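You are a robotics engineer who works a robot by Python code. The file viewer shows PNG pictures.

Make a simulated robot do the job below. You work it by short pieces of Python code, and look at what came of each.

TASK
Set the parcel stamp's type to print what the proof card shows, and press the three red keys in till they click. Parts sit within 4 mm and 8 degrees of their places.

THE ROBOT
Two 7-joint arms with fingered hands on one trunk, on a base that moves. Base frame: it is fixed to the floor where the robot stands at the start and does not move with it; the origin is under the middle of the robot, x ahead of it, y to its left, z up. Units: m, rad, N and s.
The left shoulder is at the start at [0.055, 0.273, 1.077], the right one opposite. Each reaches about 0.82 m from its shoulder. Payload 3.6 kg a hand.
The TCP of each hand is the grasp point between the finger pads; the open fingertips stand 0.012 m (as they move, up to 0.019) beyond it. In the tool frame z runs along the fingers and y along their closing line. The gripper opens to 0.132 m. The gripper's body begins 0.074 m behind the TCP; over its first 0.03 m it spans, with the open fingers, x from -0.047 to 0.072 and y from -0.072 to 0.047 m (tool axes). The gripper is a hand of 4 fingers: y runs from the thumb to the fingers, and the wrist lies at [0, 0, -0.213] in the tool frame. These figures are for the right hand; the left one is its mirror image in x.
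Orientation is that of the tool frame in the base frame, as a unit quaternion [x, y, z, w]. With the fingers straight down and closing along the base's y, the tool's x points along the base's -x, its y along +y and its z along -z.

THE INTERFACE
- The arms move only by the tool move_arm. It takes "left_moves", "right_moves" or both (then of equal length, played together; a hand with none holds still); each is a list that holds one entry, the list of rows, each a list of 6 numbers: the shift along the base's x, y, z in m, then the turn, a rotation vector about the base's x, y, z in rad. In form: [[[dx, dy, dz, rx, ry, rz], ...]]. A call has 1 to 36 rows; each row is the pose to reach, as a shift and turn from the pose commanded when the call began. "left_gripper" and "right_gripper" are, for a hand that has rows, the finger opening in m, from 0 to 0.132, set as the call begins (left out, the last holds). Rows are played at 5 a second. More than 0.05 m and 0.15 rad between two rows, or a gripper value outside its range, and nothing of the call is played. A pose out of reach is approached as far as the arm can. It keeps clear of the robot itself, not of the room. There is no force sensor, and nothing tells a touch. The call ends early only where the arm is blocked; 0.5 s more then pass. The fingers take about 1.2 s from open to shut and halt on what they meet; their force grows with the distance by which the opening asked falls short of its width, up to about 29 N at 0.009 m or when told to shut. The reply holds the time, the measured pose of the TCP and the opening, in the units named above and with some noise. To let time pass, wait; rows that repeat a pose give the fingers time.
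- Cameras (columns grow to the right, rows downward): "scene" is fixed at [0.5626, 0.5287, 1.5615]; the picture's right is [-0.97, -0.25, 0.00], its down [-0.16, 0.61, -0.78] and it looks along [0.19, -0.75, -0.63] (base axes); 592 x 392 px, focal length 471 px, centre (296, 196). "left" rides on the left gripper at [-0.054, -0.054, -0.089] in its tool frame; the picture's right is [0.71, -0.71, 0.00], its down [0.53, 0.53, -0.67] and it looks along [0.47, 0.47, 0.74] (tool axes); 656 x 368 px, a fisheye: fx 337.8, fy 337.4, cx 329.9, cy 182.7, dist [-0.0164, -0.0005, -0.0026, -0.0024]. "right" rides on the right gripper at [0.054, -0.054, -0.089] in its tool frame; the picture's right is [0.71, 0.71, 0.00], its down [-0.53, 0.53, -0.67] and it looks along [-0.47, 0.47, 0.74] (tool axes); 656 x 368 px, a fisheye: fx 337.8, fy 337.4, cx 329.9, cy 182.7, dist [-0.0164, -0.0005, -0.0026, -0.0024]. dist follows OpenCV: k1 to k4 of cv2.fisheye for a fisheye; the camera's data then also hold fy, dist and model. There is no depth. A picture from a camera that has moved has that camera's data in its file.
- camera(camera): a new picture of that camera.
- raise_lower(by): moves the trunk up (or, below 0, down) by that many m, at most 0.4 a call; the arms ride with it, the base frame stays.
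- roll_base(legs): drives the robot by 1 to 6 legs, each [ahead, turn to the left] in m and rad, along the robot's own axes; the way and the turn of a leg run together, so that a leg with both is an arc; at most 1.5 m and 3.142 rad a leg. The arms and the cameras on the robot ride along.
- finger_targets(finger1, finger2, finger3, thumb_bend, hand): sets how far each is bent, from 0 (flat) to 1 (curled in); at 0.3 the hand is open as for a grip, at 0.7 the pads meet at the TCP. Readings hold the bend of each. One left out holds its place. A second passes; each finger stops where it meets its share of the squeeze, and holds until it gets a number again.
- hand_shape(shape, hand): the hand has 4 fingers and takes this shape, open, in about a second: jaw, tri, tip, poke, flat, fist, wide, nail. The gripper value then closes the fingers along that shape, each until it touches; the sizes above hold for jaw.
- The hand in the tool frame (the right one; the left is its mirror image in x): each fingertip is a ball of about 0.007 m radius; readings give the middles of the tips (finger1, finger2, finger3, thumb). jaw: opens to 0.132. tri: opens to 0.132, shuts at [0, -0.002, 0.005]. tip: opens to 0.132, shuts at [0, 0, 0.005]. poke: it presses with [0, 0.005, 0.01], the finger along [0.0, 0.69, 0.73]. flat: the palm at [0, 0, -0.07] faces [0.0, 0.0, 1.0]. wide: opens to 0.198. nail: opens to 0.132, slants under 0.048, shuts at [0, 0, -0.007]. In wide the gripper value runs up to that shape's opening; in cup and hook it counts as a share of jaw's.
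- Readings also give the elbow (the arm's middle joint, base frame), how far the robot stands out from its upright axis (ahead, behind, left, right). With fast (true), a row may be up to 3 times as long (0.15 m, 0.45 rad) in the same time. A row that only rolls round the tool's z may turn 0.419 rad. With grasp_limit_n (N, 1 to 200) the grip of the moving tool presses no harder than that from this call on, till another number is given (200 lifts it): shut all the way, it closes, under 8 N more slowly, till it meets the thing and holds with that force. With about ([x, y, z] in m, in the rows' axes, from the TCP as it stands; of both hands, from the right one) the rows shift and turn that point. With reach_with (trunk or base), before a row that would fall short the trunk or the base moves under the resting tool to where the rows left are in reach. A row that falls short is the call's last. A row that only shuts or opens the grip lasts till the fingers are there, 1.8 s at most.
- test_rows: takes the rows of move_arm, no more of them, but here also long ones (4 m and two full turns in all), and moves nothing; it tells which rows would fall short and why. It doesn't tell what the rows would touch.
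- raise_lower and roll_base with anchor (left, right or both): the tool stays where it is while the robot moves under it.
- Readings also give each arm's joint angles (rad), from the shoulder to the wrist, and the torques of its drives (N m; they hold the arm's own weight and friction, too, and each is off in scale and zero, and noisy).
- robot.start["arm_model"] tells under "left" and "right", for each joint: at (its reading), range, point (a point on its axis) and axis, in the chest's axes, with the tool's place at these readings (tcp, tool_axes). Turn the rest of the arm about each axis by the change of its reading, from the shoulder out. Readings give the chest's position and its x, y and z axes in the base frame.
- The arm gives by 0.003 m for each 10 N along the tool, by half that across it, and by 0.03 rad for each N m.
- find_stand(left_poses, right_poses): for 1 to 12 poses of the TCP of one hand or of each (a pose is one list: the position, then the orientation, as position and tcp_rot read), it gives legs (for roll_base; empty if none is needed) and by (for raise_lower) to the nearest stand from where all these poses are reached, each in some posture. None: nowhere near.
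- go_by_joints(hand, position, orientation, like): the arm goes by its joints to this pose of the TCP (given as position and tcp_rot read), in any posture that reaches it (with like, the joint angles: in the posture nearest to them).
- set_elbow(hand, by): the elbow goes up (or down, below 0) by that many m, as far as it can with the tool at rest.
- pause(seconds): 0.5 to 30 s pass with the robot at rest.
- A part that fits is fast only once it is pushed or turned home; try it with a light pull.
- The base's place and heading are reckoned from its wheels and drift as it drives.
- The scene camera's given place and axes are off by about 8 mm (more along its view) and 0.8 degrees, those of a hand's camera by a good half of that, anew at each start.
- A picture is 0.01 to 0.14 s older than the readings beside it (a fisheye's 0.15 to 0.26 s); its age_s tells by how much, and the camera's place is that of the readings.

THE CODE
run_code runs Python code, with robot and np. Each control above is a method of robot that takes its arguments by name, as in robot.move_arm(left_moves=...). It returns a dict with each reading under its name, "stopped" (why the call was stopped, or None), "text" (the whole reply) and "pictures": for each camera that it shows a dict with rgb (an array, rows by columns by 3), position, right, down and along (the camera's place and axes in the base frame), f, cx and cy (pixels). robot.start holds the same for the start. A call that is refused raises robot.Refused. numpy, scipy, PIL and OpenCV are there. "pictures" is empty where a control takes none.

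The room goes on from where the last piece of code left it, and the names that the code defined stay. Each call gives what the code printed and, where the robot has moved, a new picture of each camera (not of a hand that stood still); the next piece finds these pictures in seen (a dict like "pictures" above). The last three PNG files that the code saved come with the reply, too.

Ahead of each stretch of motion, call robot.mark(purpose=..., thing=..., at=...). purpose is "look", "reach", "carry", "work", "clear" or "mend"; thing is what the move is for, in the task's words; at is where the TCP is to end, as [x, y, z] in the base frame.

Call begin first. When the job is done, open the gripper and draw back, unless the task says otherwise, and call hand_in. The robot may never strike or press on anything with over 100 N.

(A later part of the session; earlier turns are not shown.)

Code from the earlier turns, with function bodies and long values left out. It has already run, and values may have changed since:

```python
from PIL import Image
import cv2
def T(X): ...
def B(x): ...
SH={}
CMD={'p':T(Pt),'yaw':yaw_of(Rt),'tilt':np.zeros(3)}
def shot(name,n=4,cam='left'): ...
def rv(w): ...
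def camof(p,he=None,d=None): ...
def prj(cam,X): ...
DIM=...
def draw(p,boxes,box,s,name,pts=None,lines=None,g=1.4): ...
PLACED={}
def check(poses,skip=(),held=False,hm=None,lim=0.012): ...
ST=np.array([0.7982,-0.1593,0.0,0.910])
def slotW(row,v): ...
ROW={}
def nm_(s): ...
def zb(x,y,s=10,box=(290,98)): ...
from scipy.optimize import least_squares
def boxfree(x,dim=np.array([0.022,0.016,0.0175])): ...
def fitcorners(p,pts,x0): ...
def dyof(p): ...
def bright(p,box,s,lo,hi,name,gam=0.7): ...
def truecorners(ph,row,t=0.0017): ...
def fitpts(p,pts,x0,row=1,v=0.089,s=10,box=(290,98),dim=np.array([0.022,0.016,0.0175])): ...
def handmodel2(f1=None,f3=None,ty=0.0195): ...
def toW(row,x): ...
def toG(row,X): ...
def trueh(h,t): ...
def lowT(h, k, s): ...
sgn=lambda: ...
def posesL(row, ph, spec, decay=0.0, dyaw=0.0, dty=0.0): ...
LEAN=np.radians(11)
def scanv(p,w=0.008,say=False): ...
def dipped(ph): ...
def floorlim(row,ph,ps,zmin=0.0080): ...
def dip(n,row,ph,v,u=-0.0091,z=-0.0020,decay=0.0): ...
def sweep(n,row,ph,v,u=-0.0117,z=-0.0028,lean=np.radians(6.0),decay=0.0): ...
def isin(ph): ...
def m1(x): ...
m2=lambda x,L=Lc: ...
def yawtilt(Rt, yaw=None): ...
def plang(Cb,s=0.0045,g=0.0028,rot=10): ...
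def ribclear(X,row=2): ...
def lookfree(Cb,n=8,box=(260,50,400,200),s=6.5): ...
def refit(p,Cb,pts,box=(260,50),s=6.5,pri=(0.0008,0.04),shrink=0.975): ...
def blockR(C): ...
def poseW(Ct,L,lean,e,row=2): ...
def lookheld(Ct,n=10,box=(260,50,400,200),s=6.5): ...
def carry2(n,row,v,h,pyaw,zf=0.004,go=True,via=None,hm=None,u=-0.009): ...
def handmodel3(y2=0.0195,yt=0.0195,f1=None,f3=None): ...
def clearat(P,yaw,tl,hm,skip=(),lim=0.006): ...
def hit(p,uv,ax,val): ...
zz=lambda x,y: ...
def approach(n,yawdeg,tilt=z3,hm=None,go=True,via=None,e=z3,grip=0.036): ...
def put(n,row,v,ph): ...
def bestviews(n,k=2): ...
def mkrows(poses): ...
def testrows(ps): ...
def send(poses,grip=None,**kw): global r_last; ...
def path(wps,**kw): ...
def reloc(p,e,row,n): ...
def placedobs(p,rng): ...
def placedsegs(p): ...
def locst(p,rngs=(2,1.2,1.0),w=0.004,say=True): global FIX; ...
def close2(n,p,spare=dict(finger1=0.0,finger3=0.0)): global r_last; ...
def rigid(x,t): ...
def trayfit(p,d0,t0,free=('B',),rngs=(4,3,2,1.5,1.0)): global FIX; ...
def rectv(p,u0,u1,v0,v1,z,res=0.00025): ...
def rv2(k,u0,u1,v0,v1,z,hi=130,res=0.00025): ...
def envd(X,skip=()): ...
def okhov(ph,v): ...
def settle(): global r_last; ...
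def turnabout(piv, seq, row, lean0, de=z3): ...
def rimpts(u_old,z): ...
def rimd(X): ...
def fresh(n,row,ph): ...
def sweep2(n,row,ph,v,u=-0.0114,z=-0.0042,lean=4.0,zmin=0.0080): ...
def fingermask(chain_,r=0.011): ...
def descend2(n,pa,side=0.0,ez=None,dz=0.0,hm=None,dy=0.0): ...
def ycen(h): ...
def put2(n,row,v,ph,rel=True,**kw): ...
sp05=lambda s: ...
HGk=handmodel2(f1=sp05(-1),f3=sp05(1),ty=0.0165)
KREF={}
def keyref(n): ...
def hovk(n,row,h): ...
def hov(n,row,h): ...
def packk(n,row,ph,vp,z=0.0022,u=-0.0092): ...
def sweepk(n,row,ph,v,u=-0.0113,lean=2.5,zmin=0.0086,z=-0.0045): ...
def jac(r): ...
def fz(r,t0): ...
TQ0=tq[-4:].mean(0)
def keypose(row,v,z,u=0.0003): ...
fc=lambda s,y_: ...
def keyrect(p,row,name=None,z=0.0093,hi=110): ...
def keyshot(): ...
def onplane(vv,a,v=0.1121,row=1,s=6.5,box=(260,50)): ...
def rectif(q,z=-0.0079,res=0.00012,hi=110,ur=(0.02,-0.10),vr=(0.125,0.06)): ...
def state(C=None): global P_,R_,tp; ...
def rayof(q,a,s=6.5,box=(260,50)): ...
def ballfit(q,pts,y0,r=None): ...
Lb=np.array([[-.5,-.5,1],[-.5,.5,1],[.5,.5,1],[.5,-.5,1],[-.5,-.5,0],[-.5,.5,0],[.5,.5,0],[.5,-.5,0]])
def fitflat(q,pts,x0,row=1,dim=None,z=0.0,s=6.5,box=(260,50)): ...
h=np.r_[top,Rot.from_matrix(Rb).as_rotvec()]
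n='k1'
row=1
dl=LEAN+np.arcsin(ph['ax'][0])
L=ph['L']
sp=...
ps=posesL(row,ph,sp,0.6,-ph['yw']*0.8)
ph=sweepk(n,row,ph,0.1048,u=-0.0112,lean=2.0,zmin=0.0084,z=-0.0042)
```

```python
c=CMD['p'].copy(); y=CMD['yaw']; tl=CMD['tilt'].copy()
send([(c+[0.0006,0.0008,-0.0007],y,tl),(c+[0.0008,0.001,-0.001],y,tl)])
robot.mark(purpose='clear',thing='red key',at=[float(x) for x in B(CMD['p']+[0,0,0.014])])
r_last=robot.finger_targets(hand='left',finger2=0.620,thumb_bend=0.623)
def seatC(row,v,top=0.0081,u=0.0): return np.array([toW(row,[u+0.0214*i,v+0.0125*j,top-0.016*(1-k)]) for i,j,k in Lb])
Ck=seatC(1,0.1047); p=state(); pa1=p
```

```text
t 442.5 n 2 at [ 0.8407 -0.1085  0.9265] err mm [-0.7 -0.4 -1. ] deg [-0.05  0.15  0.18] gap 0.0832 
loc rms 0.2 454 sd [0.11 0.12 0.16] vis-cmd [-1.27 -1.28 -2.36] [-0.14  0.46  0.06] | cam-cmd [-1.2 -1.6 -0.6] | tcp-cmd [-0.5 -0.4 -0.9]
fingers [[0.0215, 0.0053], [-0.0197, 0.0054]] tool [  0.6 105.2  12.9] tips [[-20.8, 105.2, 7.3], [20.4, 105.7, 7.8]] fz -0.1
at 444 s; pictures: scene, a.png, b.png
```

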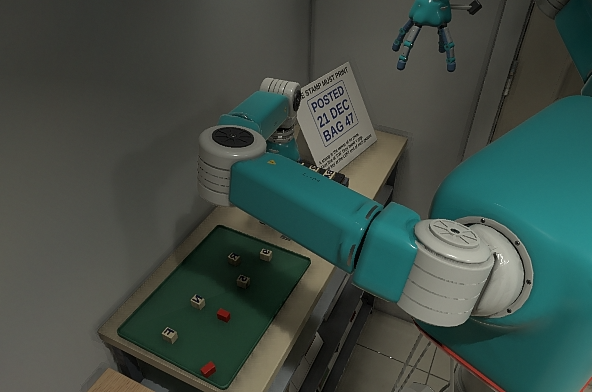

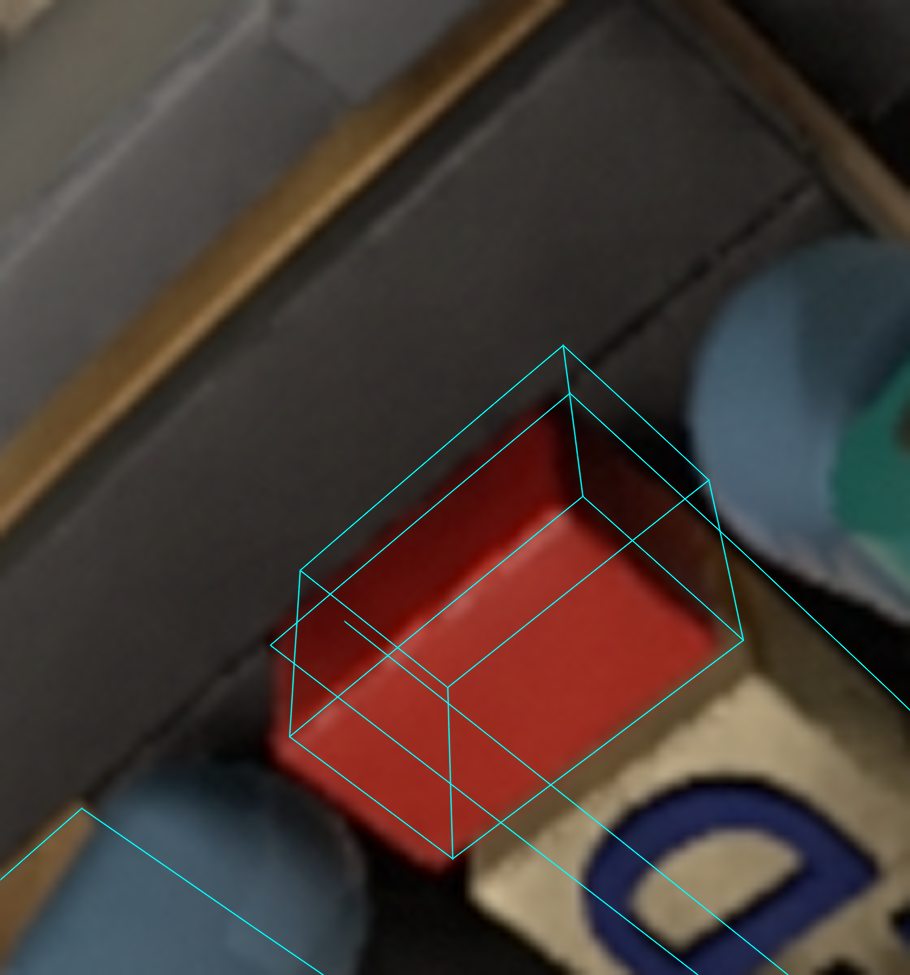

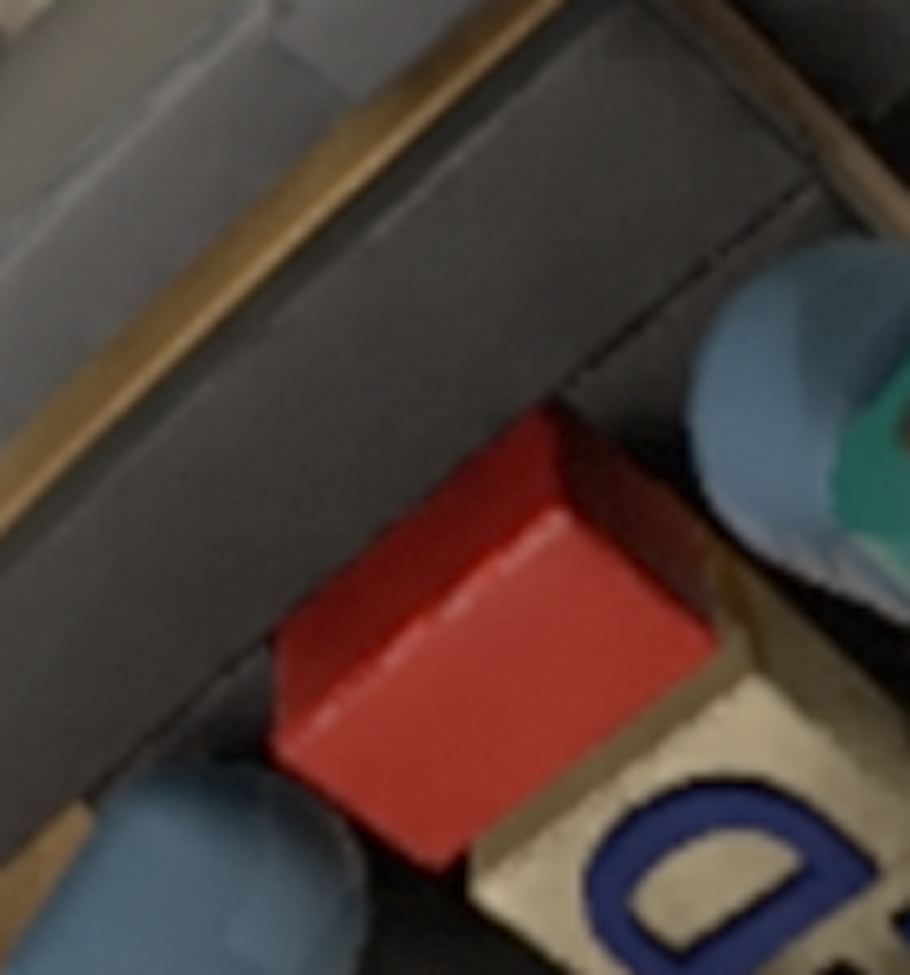

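```python
def fittop(q,pts,row=1,u=None,v=None,s=6.5,box=(260,50)):
    cam=camof(q); idx=list(pts); obs=np.array([zb(*pts[i],s=s,box=box) for i in idx]); out=[]
    for zt in (7,8,9,10,11):
        bf=lambda x:(Lb*DIM['k'])@rv(np.array([0,0,np.radians(x[2])+ST[2]])).T+toW(row,[x[0]*1e-3,x[1]*1e-3,zt*1e-3-DIM['k'][2]])
        f=least_squares(lambda x:(prj(cam,bf(x)[idx])-obs).ravel(),[0,105,0.]); print('top',zt,'u,v,yaw',np.round(f.x,2),'rms',round(np.sqrt(np.mean(f.fun**2)),2))
fittop(pa1,{1:(268,747),2:(558,505),3:(721,640),0:(436,874)})
print('TQ0',TQ0)
for nme in ['V191','P192','P193','V194','P195','P196','P197']:
    r=SH[nme]['read']; J,_=jac(r); d=np.array(r['left_joint torques'])-TQ0; F=np.linalg.lstsq(J,-d,rcond=None)[0]
    print(nme,np.round(d,2),'F',np.round(T(F),1),'res',np.round(J@F+d,2),'chest z',r['chest position'],np.round(r['chest axes'][0],4))
print(np.round(J,3))
```

```text
top 7 u,v,yaw [ -1.72 104.45   1.13] rms 0.71
top 8 u,v,yaw [ -1.23 105.01   1.19] rms 0.55
top 9 u,v,yaw [ -0.75 105.57   1.26] rms 0.46
top 10 u,v,yaw [ -0.27 106.13   1.33] rms 0.49
top 11 u,v,yaw [  0.22 106.69   1.41] rms 0.64
TQ0 [17.1375  5.0875  6.0075 -0.6075 -0.0025 -0.1275 -0.1925]
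V191 [ 0.11  0.46  0.02  0.19 -0.02 -0.02  0.06] F [ 0.2 -0.8 -0.7] res [-0.04  0.14  0.01  0.2  -0.03 -0.2   0.06] chest z [0.3062, -0.0753, 1.1421] [ 0.828  -0.5598 -0.0314]
P192 [-6.44 -1.6  -4.51  1.07  0.29 -0.19 -0.02] F [ 1.2 -1.2 13. ] res [ 0.17  0.23 -0.34  0.39  0.07 -0.5  -0.02] chest z [0.3054, -0.0747, 1.1428] [ 0.828  -0.5598 -0.0302]
P193 [-8.24 -1.09 -5.43  0.15 -0.55 -0.63 -0.04] F [-2.7  0.2 17.7] res [-0.05  0.35 -0.03  0.47  0.01 -0.53 -0.04] chest z [0.3049, -0.0742, 1.1431] [ 0.8281 -0.5599 -0.0293]
V194 [-0.18  0.37 -0.31  0.25 -0.02 -0.06  0.05] F [ 0.2 -0.9  0. ] res [ 0.03  0.14 -0.09  0.24 -0.02 -0.25  0.05] chest z [0.3068, -0.0757, 1.1431] [ 0.828  -0.5598 -0.0314]
P195 [-0.89 -0.26 -0.26  1.23  0.73  0.11  0.07] F [ 3.3 -2.  -0.1] res [-0.14  0.32  0.11  0.32  0.1  -0.43  0.07] chest z [0.3073, -0.0758, 1.143] [ 0.828  -0.5598 -0.0319]
P196 [-0.6  -0.25 -0.31  1.13  0.59  0.06 -0.1 ] F [ 2.9 -1.7 -0.2] res [-0.03  0.26 -0.04  0.33  0.04 -0.4  -0.1 ] chest z [0.3072, -0.0757, 1.1431] [ 0.828  -0.5598 -0.0317]
P197 [ 0.8   1.15 -0.11  0.13 -0.04 -0.06  0.  ] F [-0.2 -1.8 -2.1] res [ 0.15  0.2  -0.29  0.34  0.06 -0.43  0.  ] chest z [0.3069, -0.0757, 1.143] [ 0.828  -0.5598 -0.0314]
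[[ 0.059 -0.221  0.479]
 [ 0.444  0.264  0.135]
 [-0.086 -0.237  0.3  ]
 [-0.311  0.006 -0.027]
 [-0.211  0.009  0.   ]
 [ 0.009  0.213  0.   ]
 [-0.    -0.     0.   ]]
at 444 s; pictures: none, as the robot has not moved
```

```python
Cs=seatC(1,0.1057,top=0.0081,u=-0.0003); ims=[]
for nme in ['V191','V194','P195','P196']:
    q=SH[nme]; im=draw(q,[],(285,85,385,195),6,None,None,[(Cs[a],Cs[b]) for a,b in [(0,1),(1,2),(2,3),(3,0),(1,5),(2,6)]],g=2.2); cv2.putText(im,nme,(5,20),0,0.7,(255,255,0),1); ims.append(im)
Image.fromarray(np.vstack([np.hstack(ims[:2]),np.hstack(ims[2:])])).save('c.png')
```

```text
at 444 s; pictures: c.png
```

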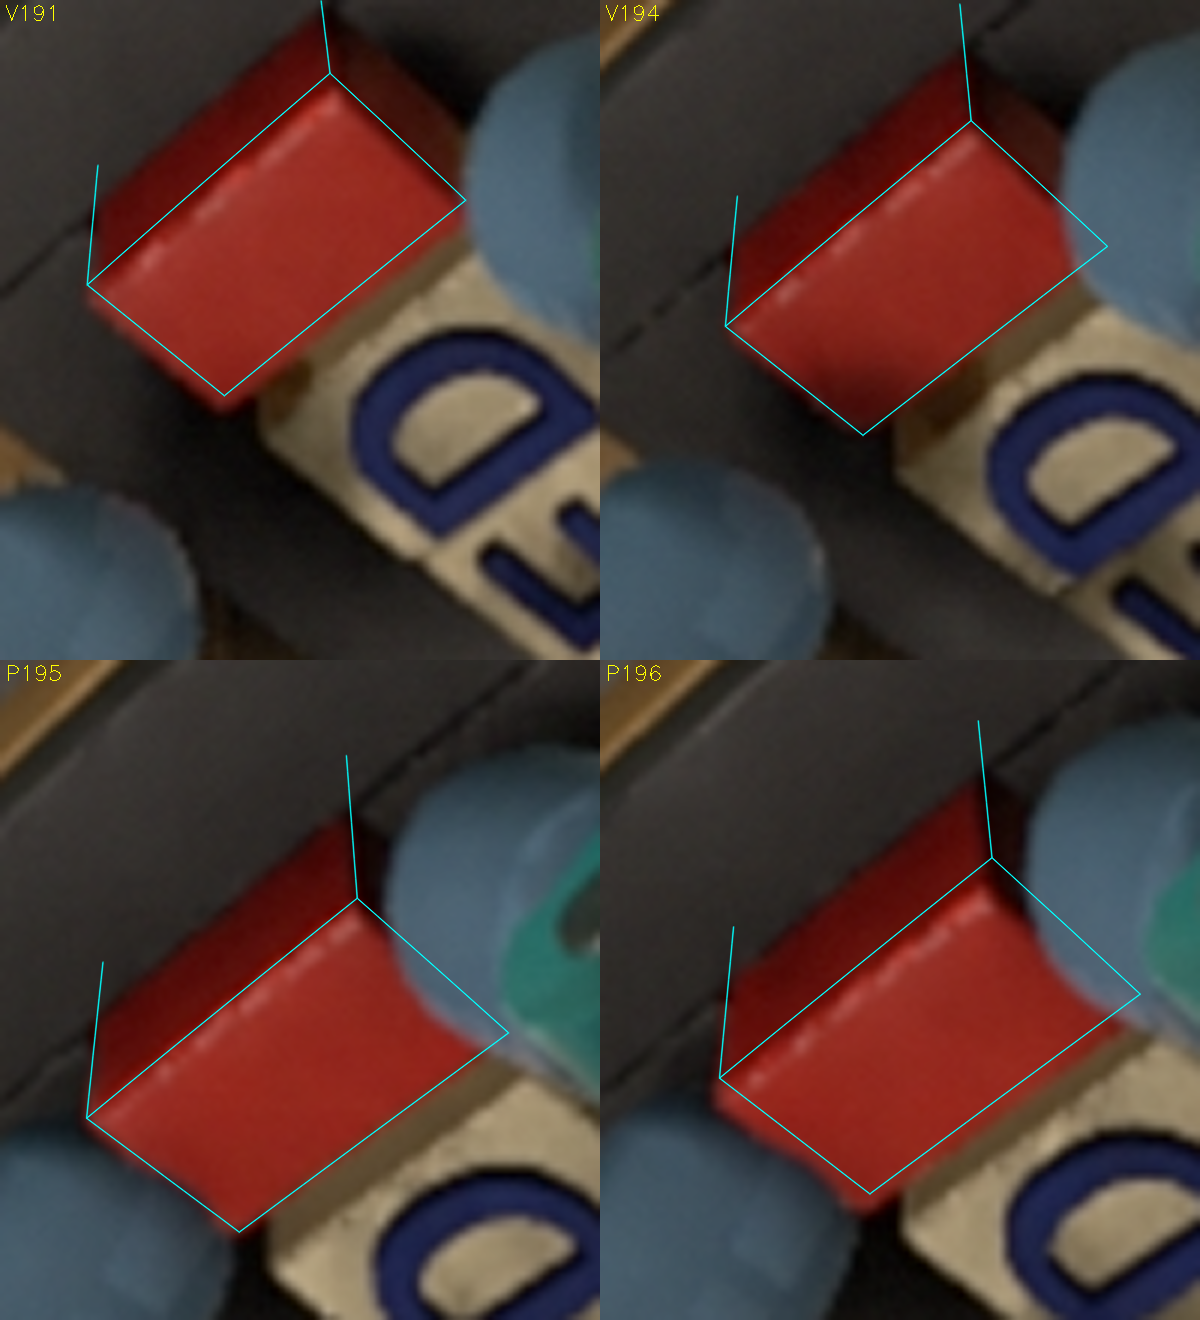

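```python
c=CMD['p'].copy(); tl=np.zeros(3); y=np.pi+ST[2]; e=np.array([-0.0008,-0.0013,-0.0016])
tg=keypose(1,0.1058,0.0255,u=0.0)
send([(c+(tg-c)*np.array([0,0,0.25]),CMD['yaw'],CMD['tilt']),(c+(tg-c)*np.array([0.5,0.5,0.7]),y,tl),(tg,y,tl)]); settle()
Cs=seatC(1,0.1057,top=0.0083,u=-0.0003); pa2=state(Cs); TQ0=np.array(r_last['left_joint torques']); print(TQ0)
```

```text
t 444.7 n 3 at [ 0.8395 -0.1083  0.9388] err mm [-0.8 -0.9 -0.5] deg [-0.09  0.07 -0.08] gap 0.0845 
loc rms 0.19 459 sd [0.1  0.12 0.17] vis-cmd [-0.53 -1.13 -1.43] [-0.14  0.35 -0.02] | cam-cmd [ 0.3 -0.9  0. ] | tcp-cmd [-0.8 -0.9 -0.5]
fingers [[0.02, 0.0049], [-0.0197, 0.0054]] tool [  0.3 106.   25.7] tips [[-19.8, 105.8, 20.9], [19.9, 106.4, 20.2]] fz 0.7
[16.64  5.68  5.75 -0.56 -0.09 -0.19 -0.21]
at 445 s; pictures: scene, left, a.png, b.png
```

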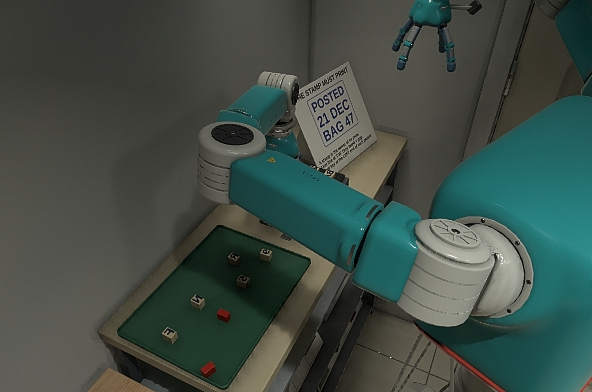

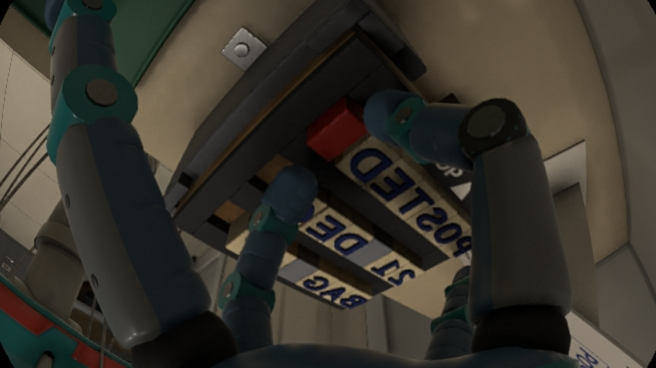

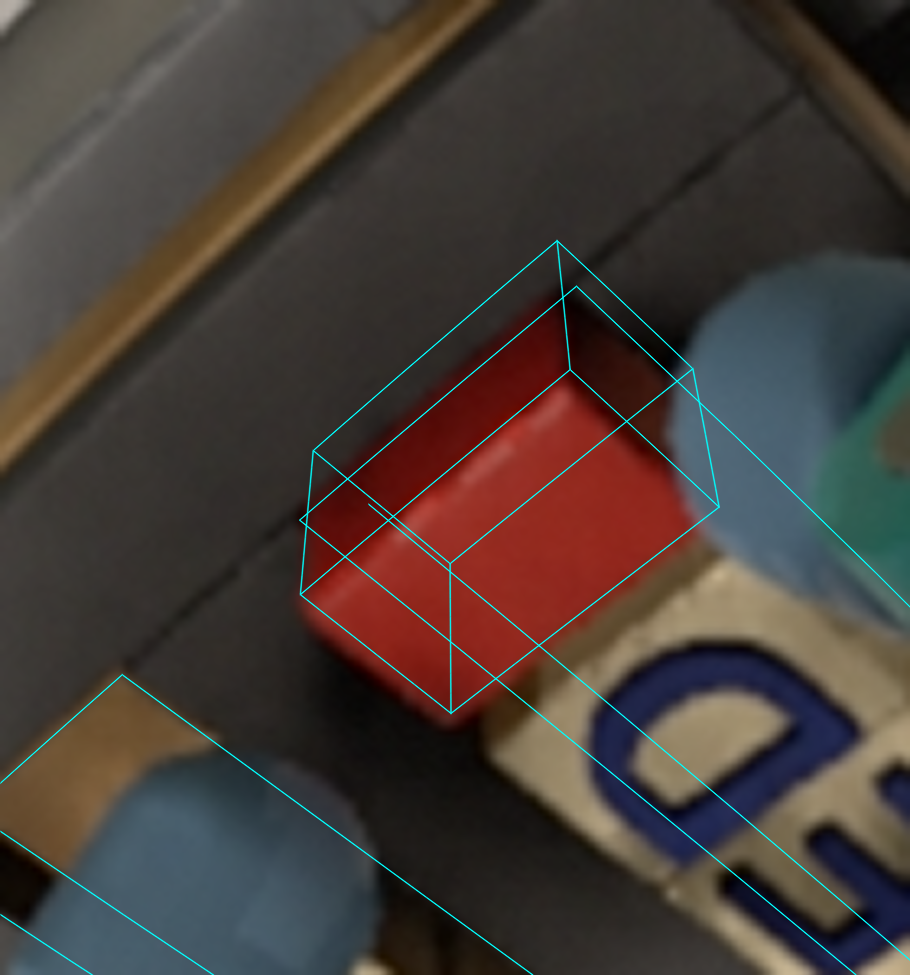

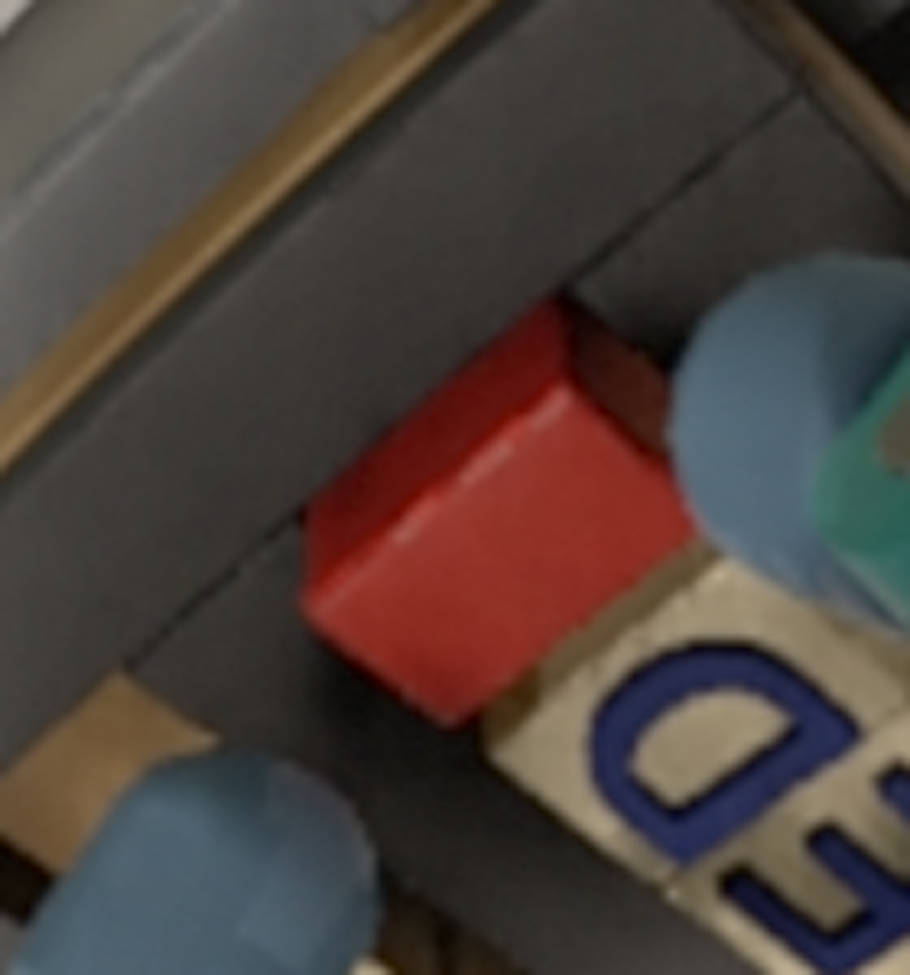

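```python
TQ0=np.array([17.1375,5.0875,6.0075,-0.6075,-0.0025,-0.1275,-0.1925])
def force(r=None,t0=None):
    r=r or r_last; J,_=jac(r); d=np.array(r['left_joint torques'])-(TQ0 if t0 is None else t0); return np.round(T(np.linalg.lstsq(J,-d,rcond=None)[0]),1)
robot.mark(purpose='work',thing='red key',at=[float(x) for x in B(toW(1,[0,0.1057,0.020]))])
r_last=robot.finger_targets(hand='left',finger2=0.705,thumb_bend=0.705); print(r_last['left_fingertips'])
e=np.array([-0.0005,-0.0012,-0.0013])
ps=[(keypose(1,0.1058+0.0012*max(0,(0.021-z)/0.016),z,u=0.0008*max(0,(0.021-z)/0.016)),y,tl) for z in (0.0225,0.019,0.015,0.011,0.008,0.006,0.0055)]
send(ps); settle(); print('F',force()); pb1=state(Cs)
```

```text
[[-0.0958, 0.001, -0.0094], [0.0002, 0.008, 0.0047], [0.0931, 0.0004, -0.0075], [-0.0006, -0.0063, 0.005]]
t 447.9 n 7 at [ 0.8408 -0.1077  0.9346] err mm [ 0.  -1.4 15.6] deg [-0.35 -0.6   0.08] gap 0.0823 
F [-1.3  3.5 28.2]
loc rms 0.19 397 sd [0.12 0.11 0.17] vis-cmd [-0.62 -2.33 13.61] [-0.42 -0.3   0.06] | cam-cmd [ 0.6 -3.2 15.9] | tcp-cmd [-0.5 -1.4 15.8]
fingers [[0.0065, 0.0059], [-0.005, 0.0057]] tool [  0.7 105.8  20.4] tips [[-5.8, 106.1, 14.5], [5.7, 105.9, 14.7]] fz 26.6
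at 448 s; pictures: scene, left, a.png, b.png
```

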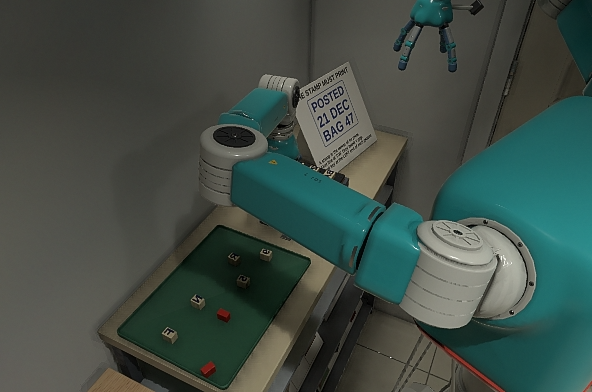

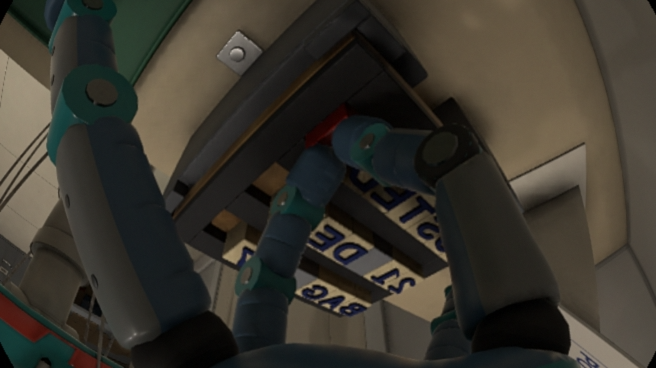

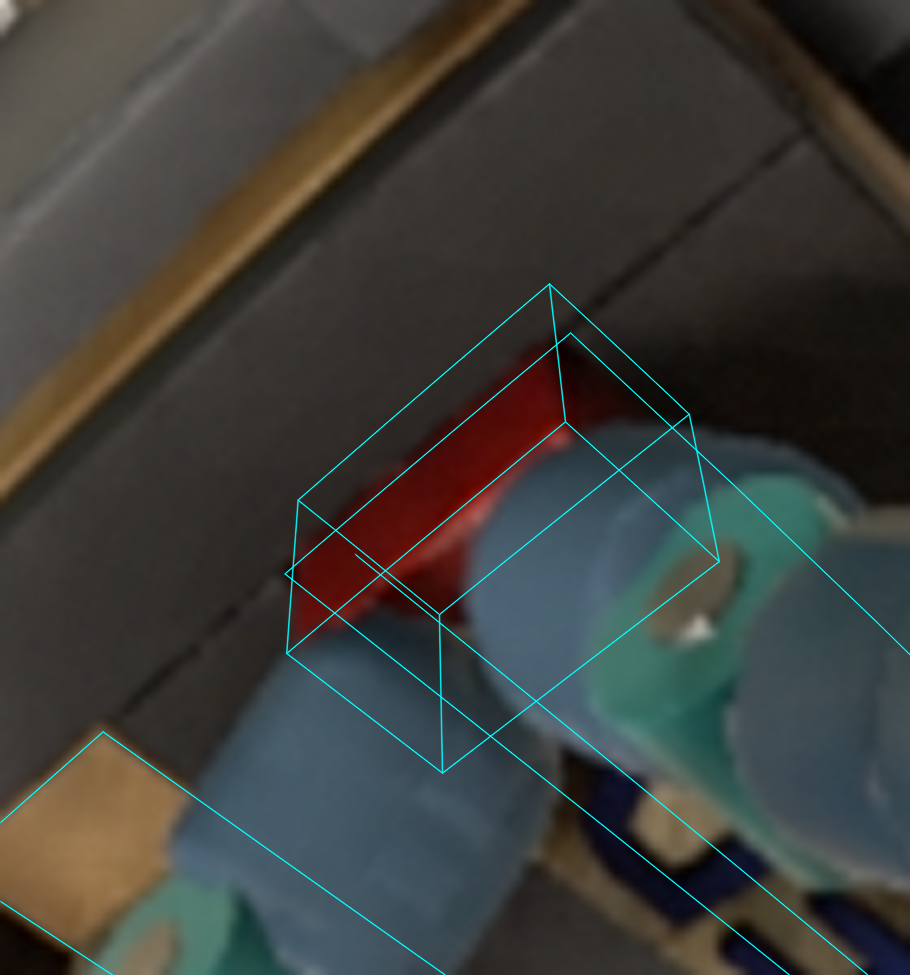

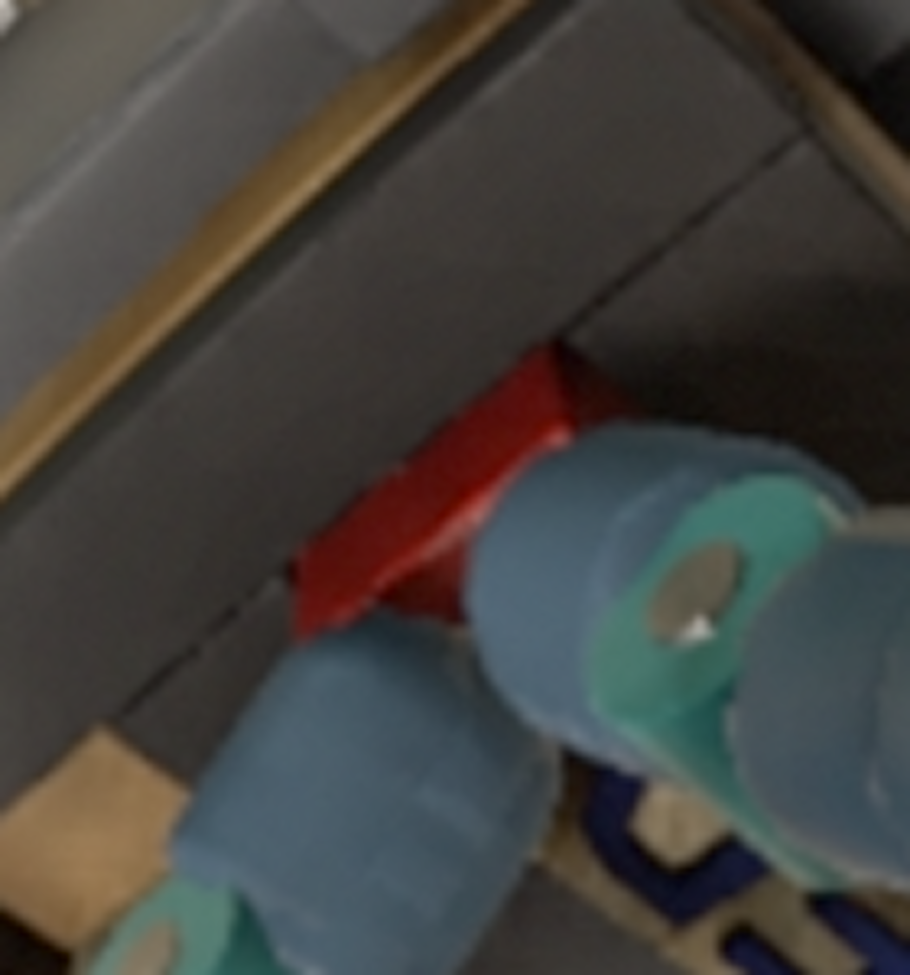

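```python
c=CMD['p'].copy()
send([(c+[0.0001,0.0002,-0.003],y,tl),(c+[0.0002,0.0003,-0.005],y,tl),(c+[0.0002,0.0003,-0.005],y,tl)]); print('F',force()); pb2=shot(nm_('P'),4)
ps=[(keypose(1,0.1058+0.0012*max(0,(0.021-z)/0.016),z,u=0.0008*max(0,(0.021-z)/0.016)),y,tl) for z in (0.006,0.014,0.021,0.025)]
send(ps); r_last=robot.finger_targets(hand='left',finger2=0.620,thumb_bend=0.623); print('F',force()); pb3=state(Cs)
```

```text
t 449.2 n 3 at [ 0.8404 -0.1077  0.9349] err mm [-0.6 -1.7 20.9] deg [-0.57 -0.87  0.08] gap 0.0824 
F [-2.   4.  38.7]
t 450.5 n 4 at [ 0.8401 -0.1078  0.9374] err mm [ 0.1 -0.3 -1.1] deg [ 0.    0.   -0.08] gap 0.0824 
F [-0.5 -0.9  0.6]
loc rms 0.19 457 sd [0.11 0.12 0.17] vis-cmd [-0.02 -0.62 -1.57] [-0.11  0.35  0.  ] | cam-cmd [ 0.6 -1.8  0.3] | tcp-cmd [ 0.2 -0.3 -1.2]
fingers [[0.0193, 0.0045], [-0.02, 0.005]] tool [  0.5 106.4  24.7] tips [[-18.8, 106.6, 20.4], [20.4, 106.0, 19.6]] fz 0.8
at 451 s; pictures: scene, left, a.png, b.png
```

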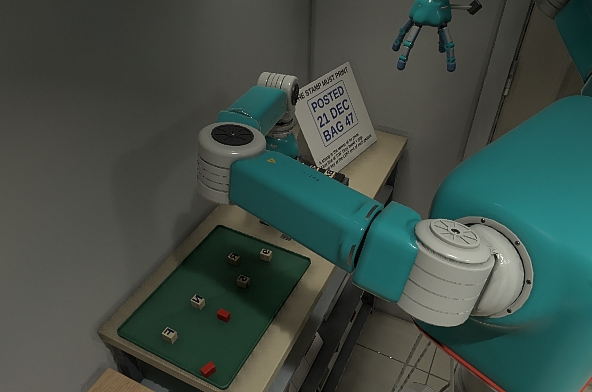

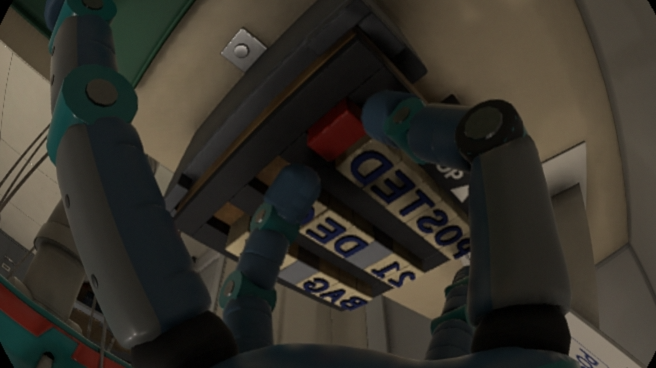

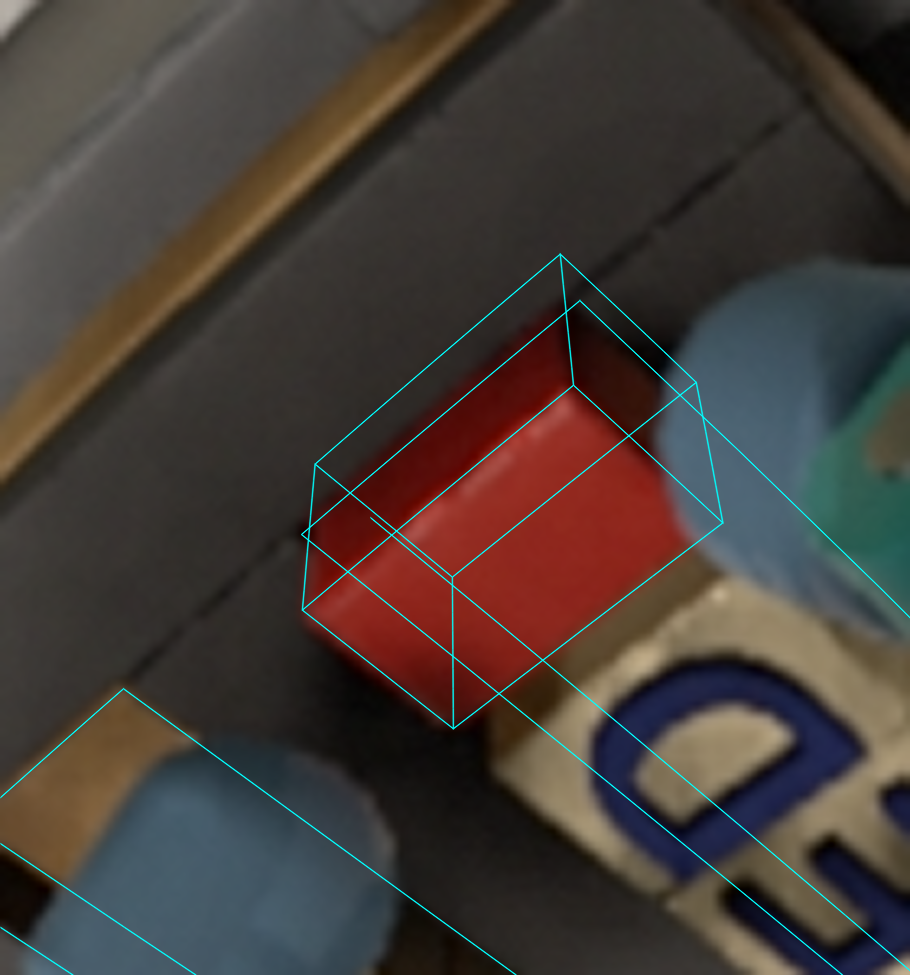

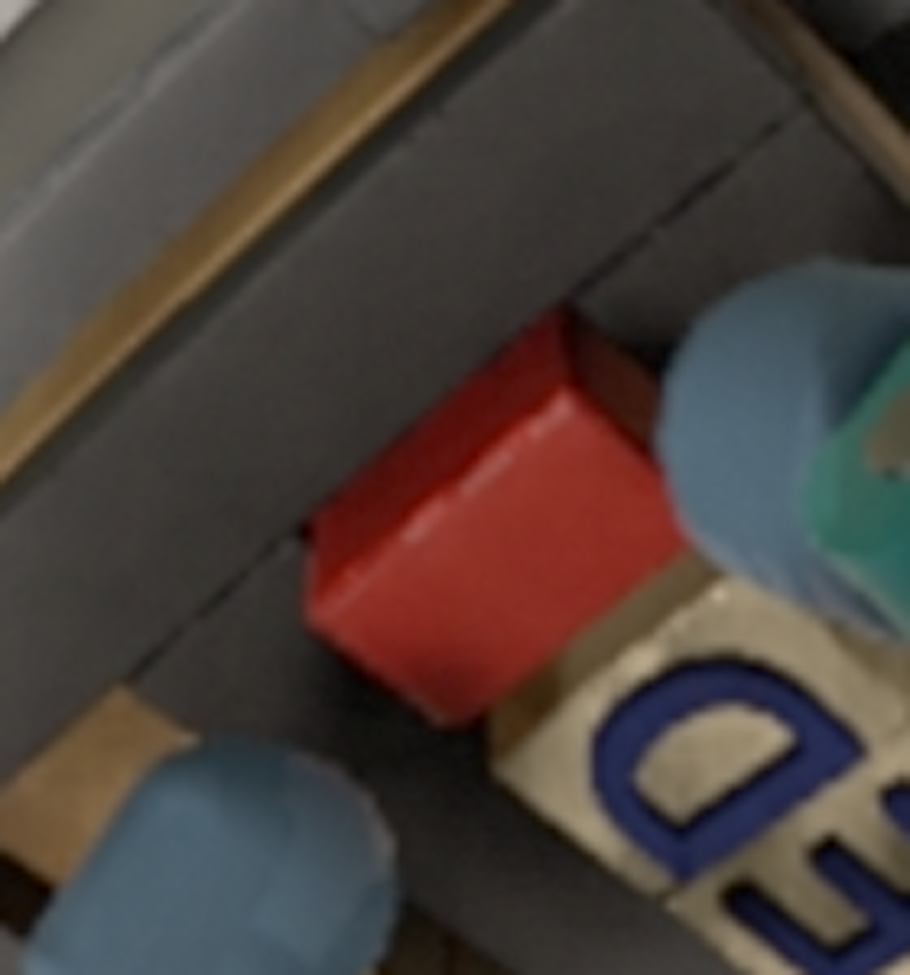

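```python
def rect2(q,row,z,res=0.00005,ur=(0.016,-0.016),vr=(0.118,0.078)):
    cam=camof(q); U,V=np.meshgrid(np.arange(ur[0],ur[1],-res),np.arange(vr[0],vr[1],-res),indexing='ij')
    o=toW(row,[0,0.105,0]); c_,s_=np.cos(ST[2]),np.sin(ST[2]); X=np.stack([o[0]+c_*U-s_*(V-0.105),o[1]+s_*U+c_*(V-0.105),np.full_like(U,ST[3]+z)],-1)
    uv=prj(cam,X.reshape(-1,3)).reshape(U.shape+(2,)).astype(np.float32); return cv2.remap(q['avg'],uv[...,0],uv[...,1],cv2.INTER_CUBIC)
def cmpkey(qs,row,z=0.0083,name='c.png'):
    ims=[]
    for q in qs:
        im=rect2(q,row,z); im=(255*np.clip(im/110,0,1)**0.7).astype(np.uint8).copy()
        for u_ in (-0.0107,0.0107): yy=int((0.016-u_)/0.00005); cv2.line(im,(0,yy),(im.shape[1],yy),(0,255,255),1)
        for v_ in (0.1119,0.0994): xx=int((0.118-v_)/0.00005); cv2.line(im,(xx,0),(xx,im.shape[0]),(0,255,255),1)
        ims.append(im)
    if len(ims)%2: ims.append(ims[0]*0)
    Image.fromarray(np.vstack([np.hstack(ims[i:i+2]) for i in range(0,len(ims),2)])).save(name)
cmpkey([pa2,pb3,SH['V191'],SH['V194']],1)
```

```text
at 451 s; pictures: c.png
```

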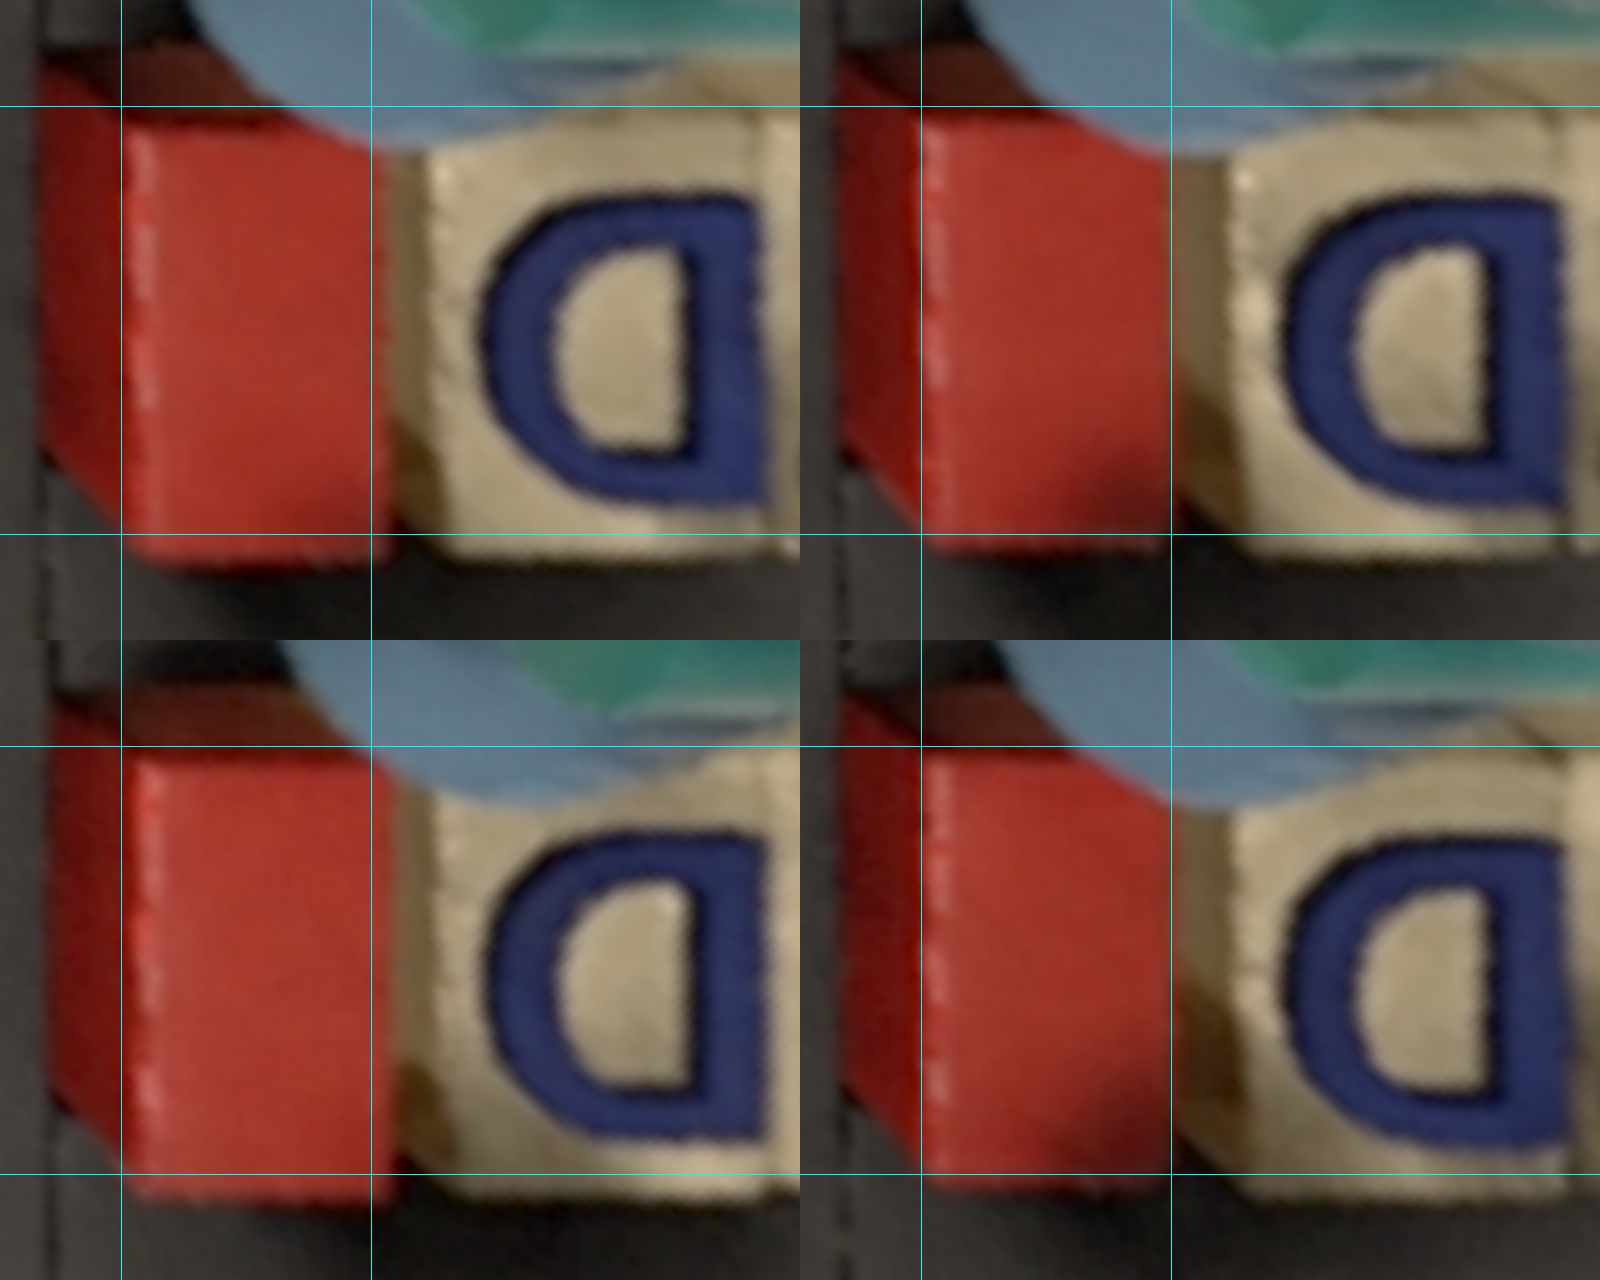

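```python
PLACED['k1']=slotW(1,0.1057); ROW['k1']=1
e=np.array([-0.0004,-0.0010,-0.0012]); tg=keypose(1,0.1058,0.0135,u=-0.0001); c=CMD['p'].copy()
robot.mark(purpose='work',thing='red key',at=[float(x) for x in B(tg)])
send([(c+(tg-c)*np.array([a,a,b]),y,tl) for a,b in [(0.6,0.3),(1,0.7),(1,0.93),(1,1)]]); settle(); print('F',force()); pc1=state(Cs)
```

```text
t 452.5 n 4 at [ 0.8399 -0.1073  0.927 ] err mm [0.1 0.4 0.1] deg [ 0.    0.   -0.08] gap 0.0842 
F [-0.1 -1.4 -0.5]
loc rms 0.19 455 sd [0.11 0.12 0.15] vis-cmd [-0.89 -0.76 -1.39] [-0.1   0.37  0.01] | cam-cmd [-0.8 -1.3  1.1] | tcp-cmd [0.2 0.5 0.1]
fingers [[0.0193, 0.0045], [-0.02, 0.005]] tool [ -0.6 106.   13.3] tips [[-19.9, 106.2, 8.9], [19.4, 105.6, 8.2]] fz -0.0
at 453 s; pictures: scene, left, a.png, b.png
```

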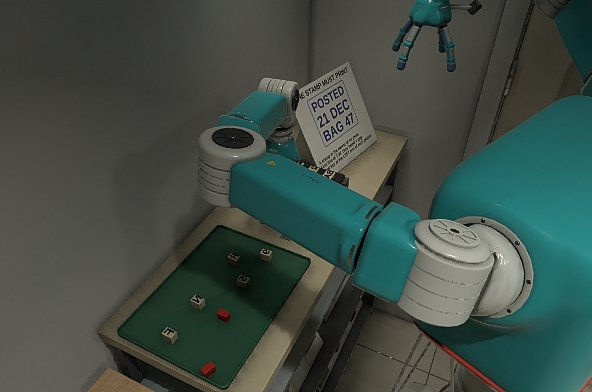

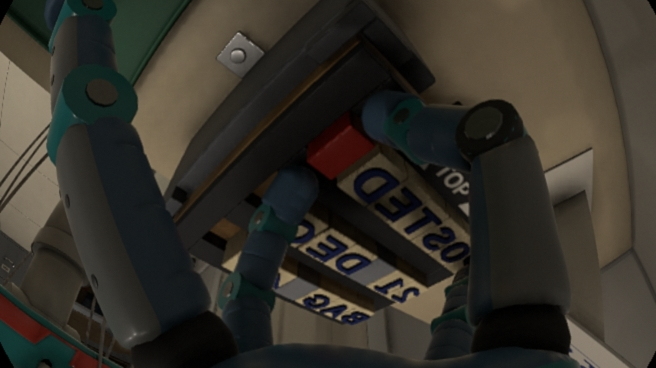

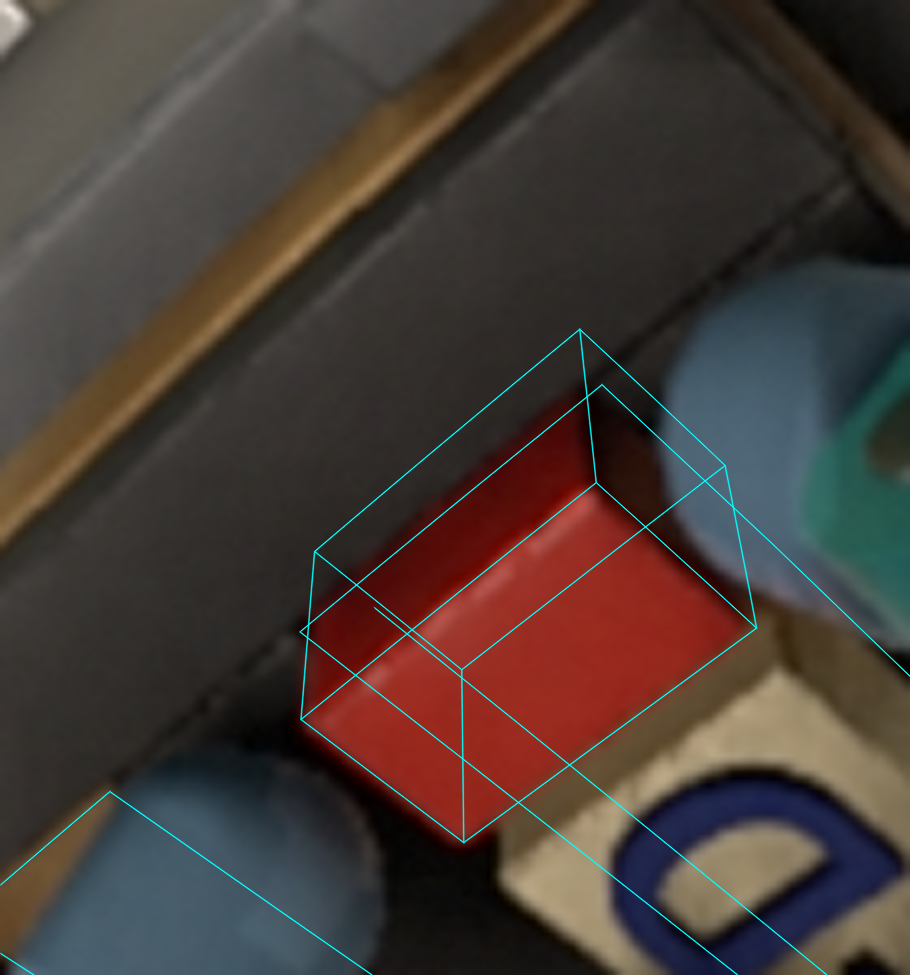

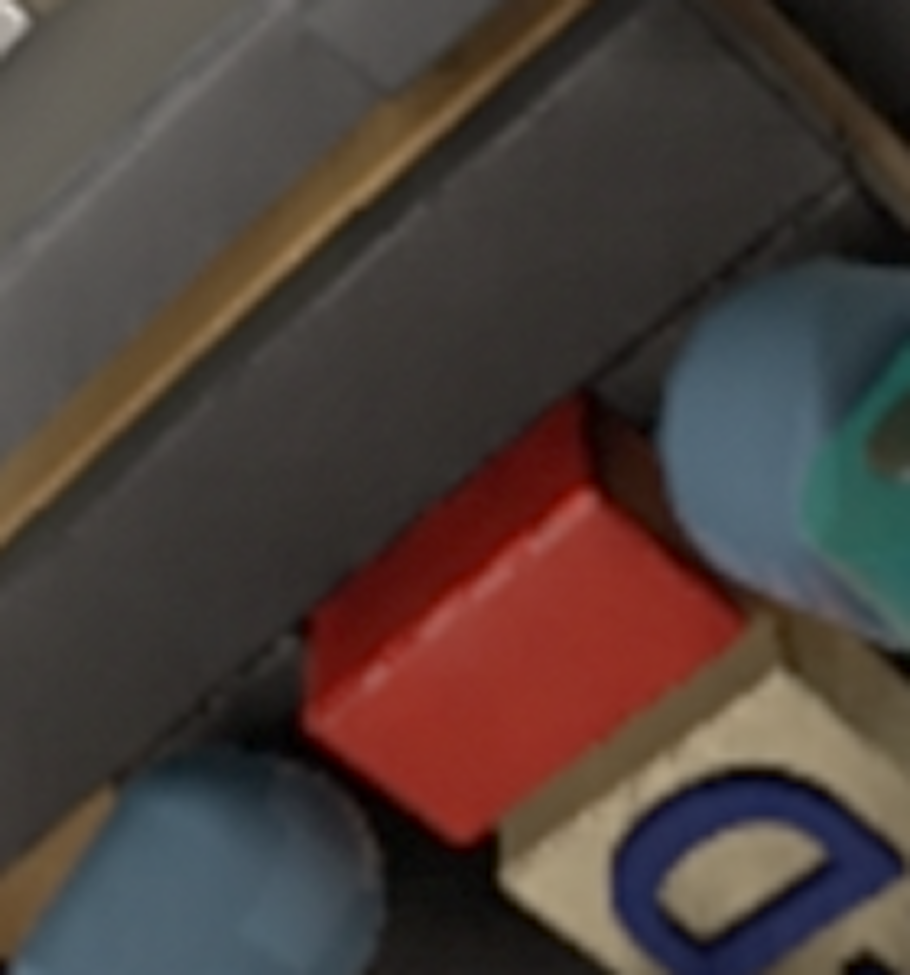

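```python
tq0=np.array(r_last['left_joint torques'])
r_last=robot.finger_targets(hand='left',finger2=0.647,thumb_bend=0.649); print('F',force(t0=tq0)); pc2=state(Cs); tq1=np.array(r_last['left_joint torques'])
c=CMD['p'].copy(); send([(c+[0.0002,0,0.001],y,tl),(c+[0.0004,0,0.0022],y,tl)]); settle(); print('F',force(t0=tq1)); pc3=state(Cs)
cmpkey([pc1,pc2,pc3],1)
```

```text
F [1.4 0.2 0.3]
loc rms 0.2 453 sd [0.11 0.11 0.15] vis-cmd [-0.67 -0.8  -1.24] [-0.11  0.37  0.01] | cam-cmd [-0.3 -1.2  1.2] | tcp-cmd [0.6 0.6 0.2]
fingers [[0.0166, 0.0046], [-0.0164, 0.0052]] tool [ -0.4 106.   13.5] tips [[-17.0, 105.6, 9.0], [16.0, 105.6, 8.2]] fz 0.6
t 454.9 n 2 at [ 0.8419 -0.1084  0.9285] err mm [ 1.7 -0.7 -0.6] deg [ 0.    0.   -0.08] gap 0.0835 
F [-2.3  0.6  0.8]
loc rms 0.18 458 sd [0.11 0.11 0.15] vis-cmd [-0.28 -1.31 -0.82] [-0.08  0.39 -0.08] | cam-cmd [-0.7 -1.2  0.8] | tcp-cmd [ 1.5 -0.8 -0.6]
fingers [[0.0166, 0.0046], [-0.0169, 0.0049]] tool [  0.4 105.5  16.1] tips [[-16.2, 105.1, 11.6], [17.3, 105.4, 11.1]] fz 0.4
at 455 s; pictures: scene, a.png, b.png, c.png
```

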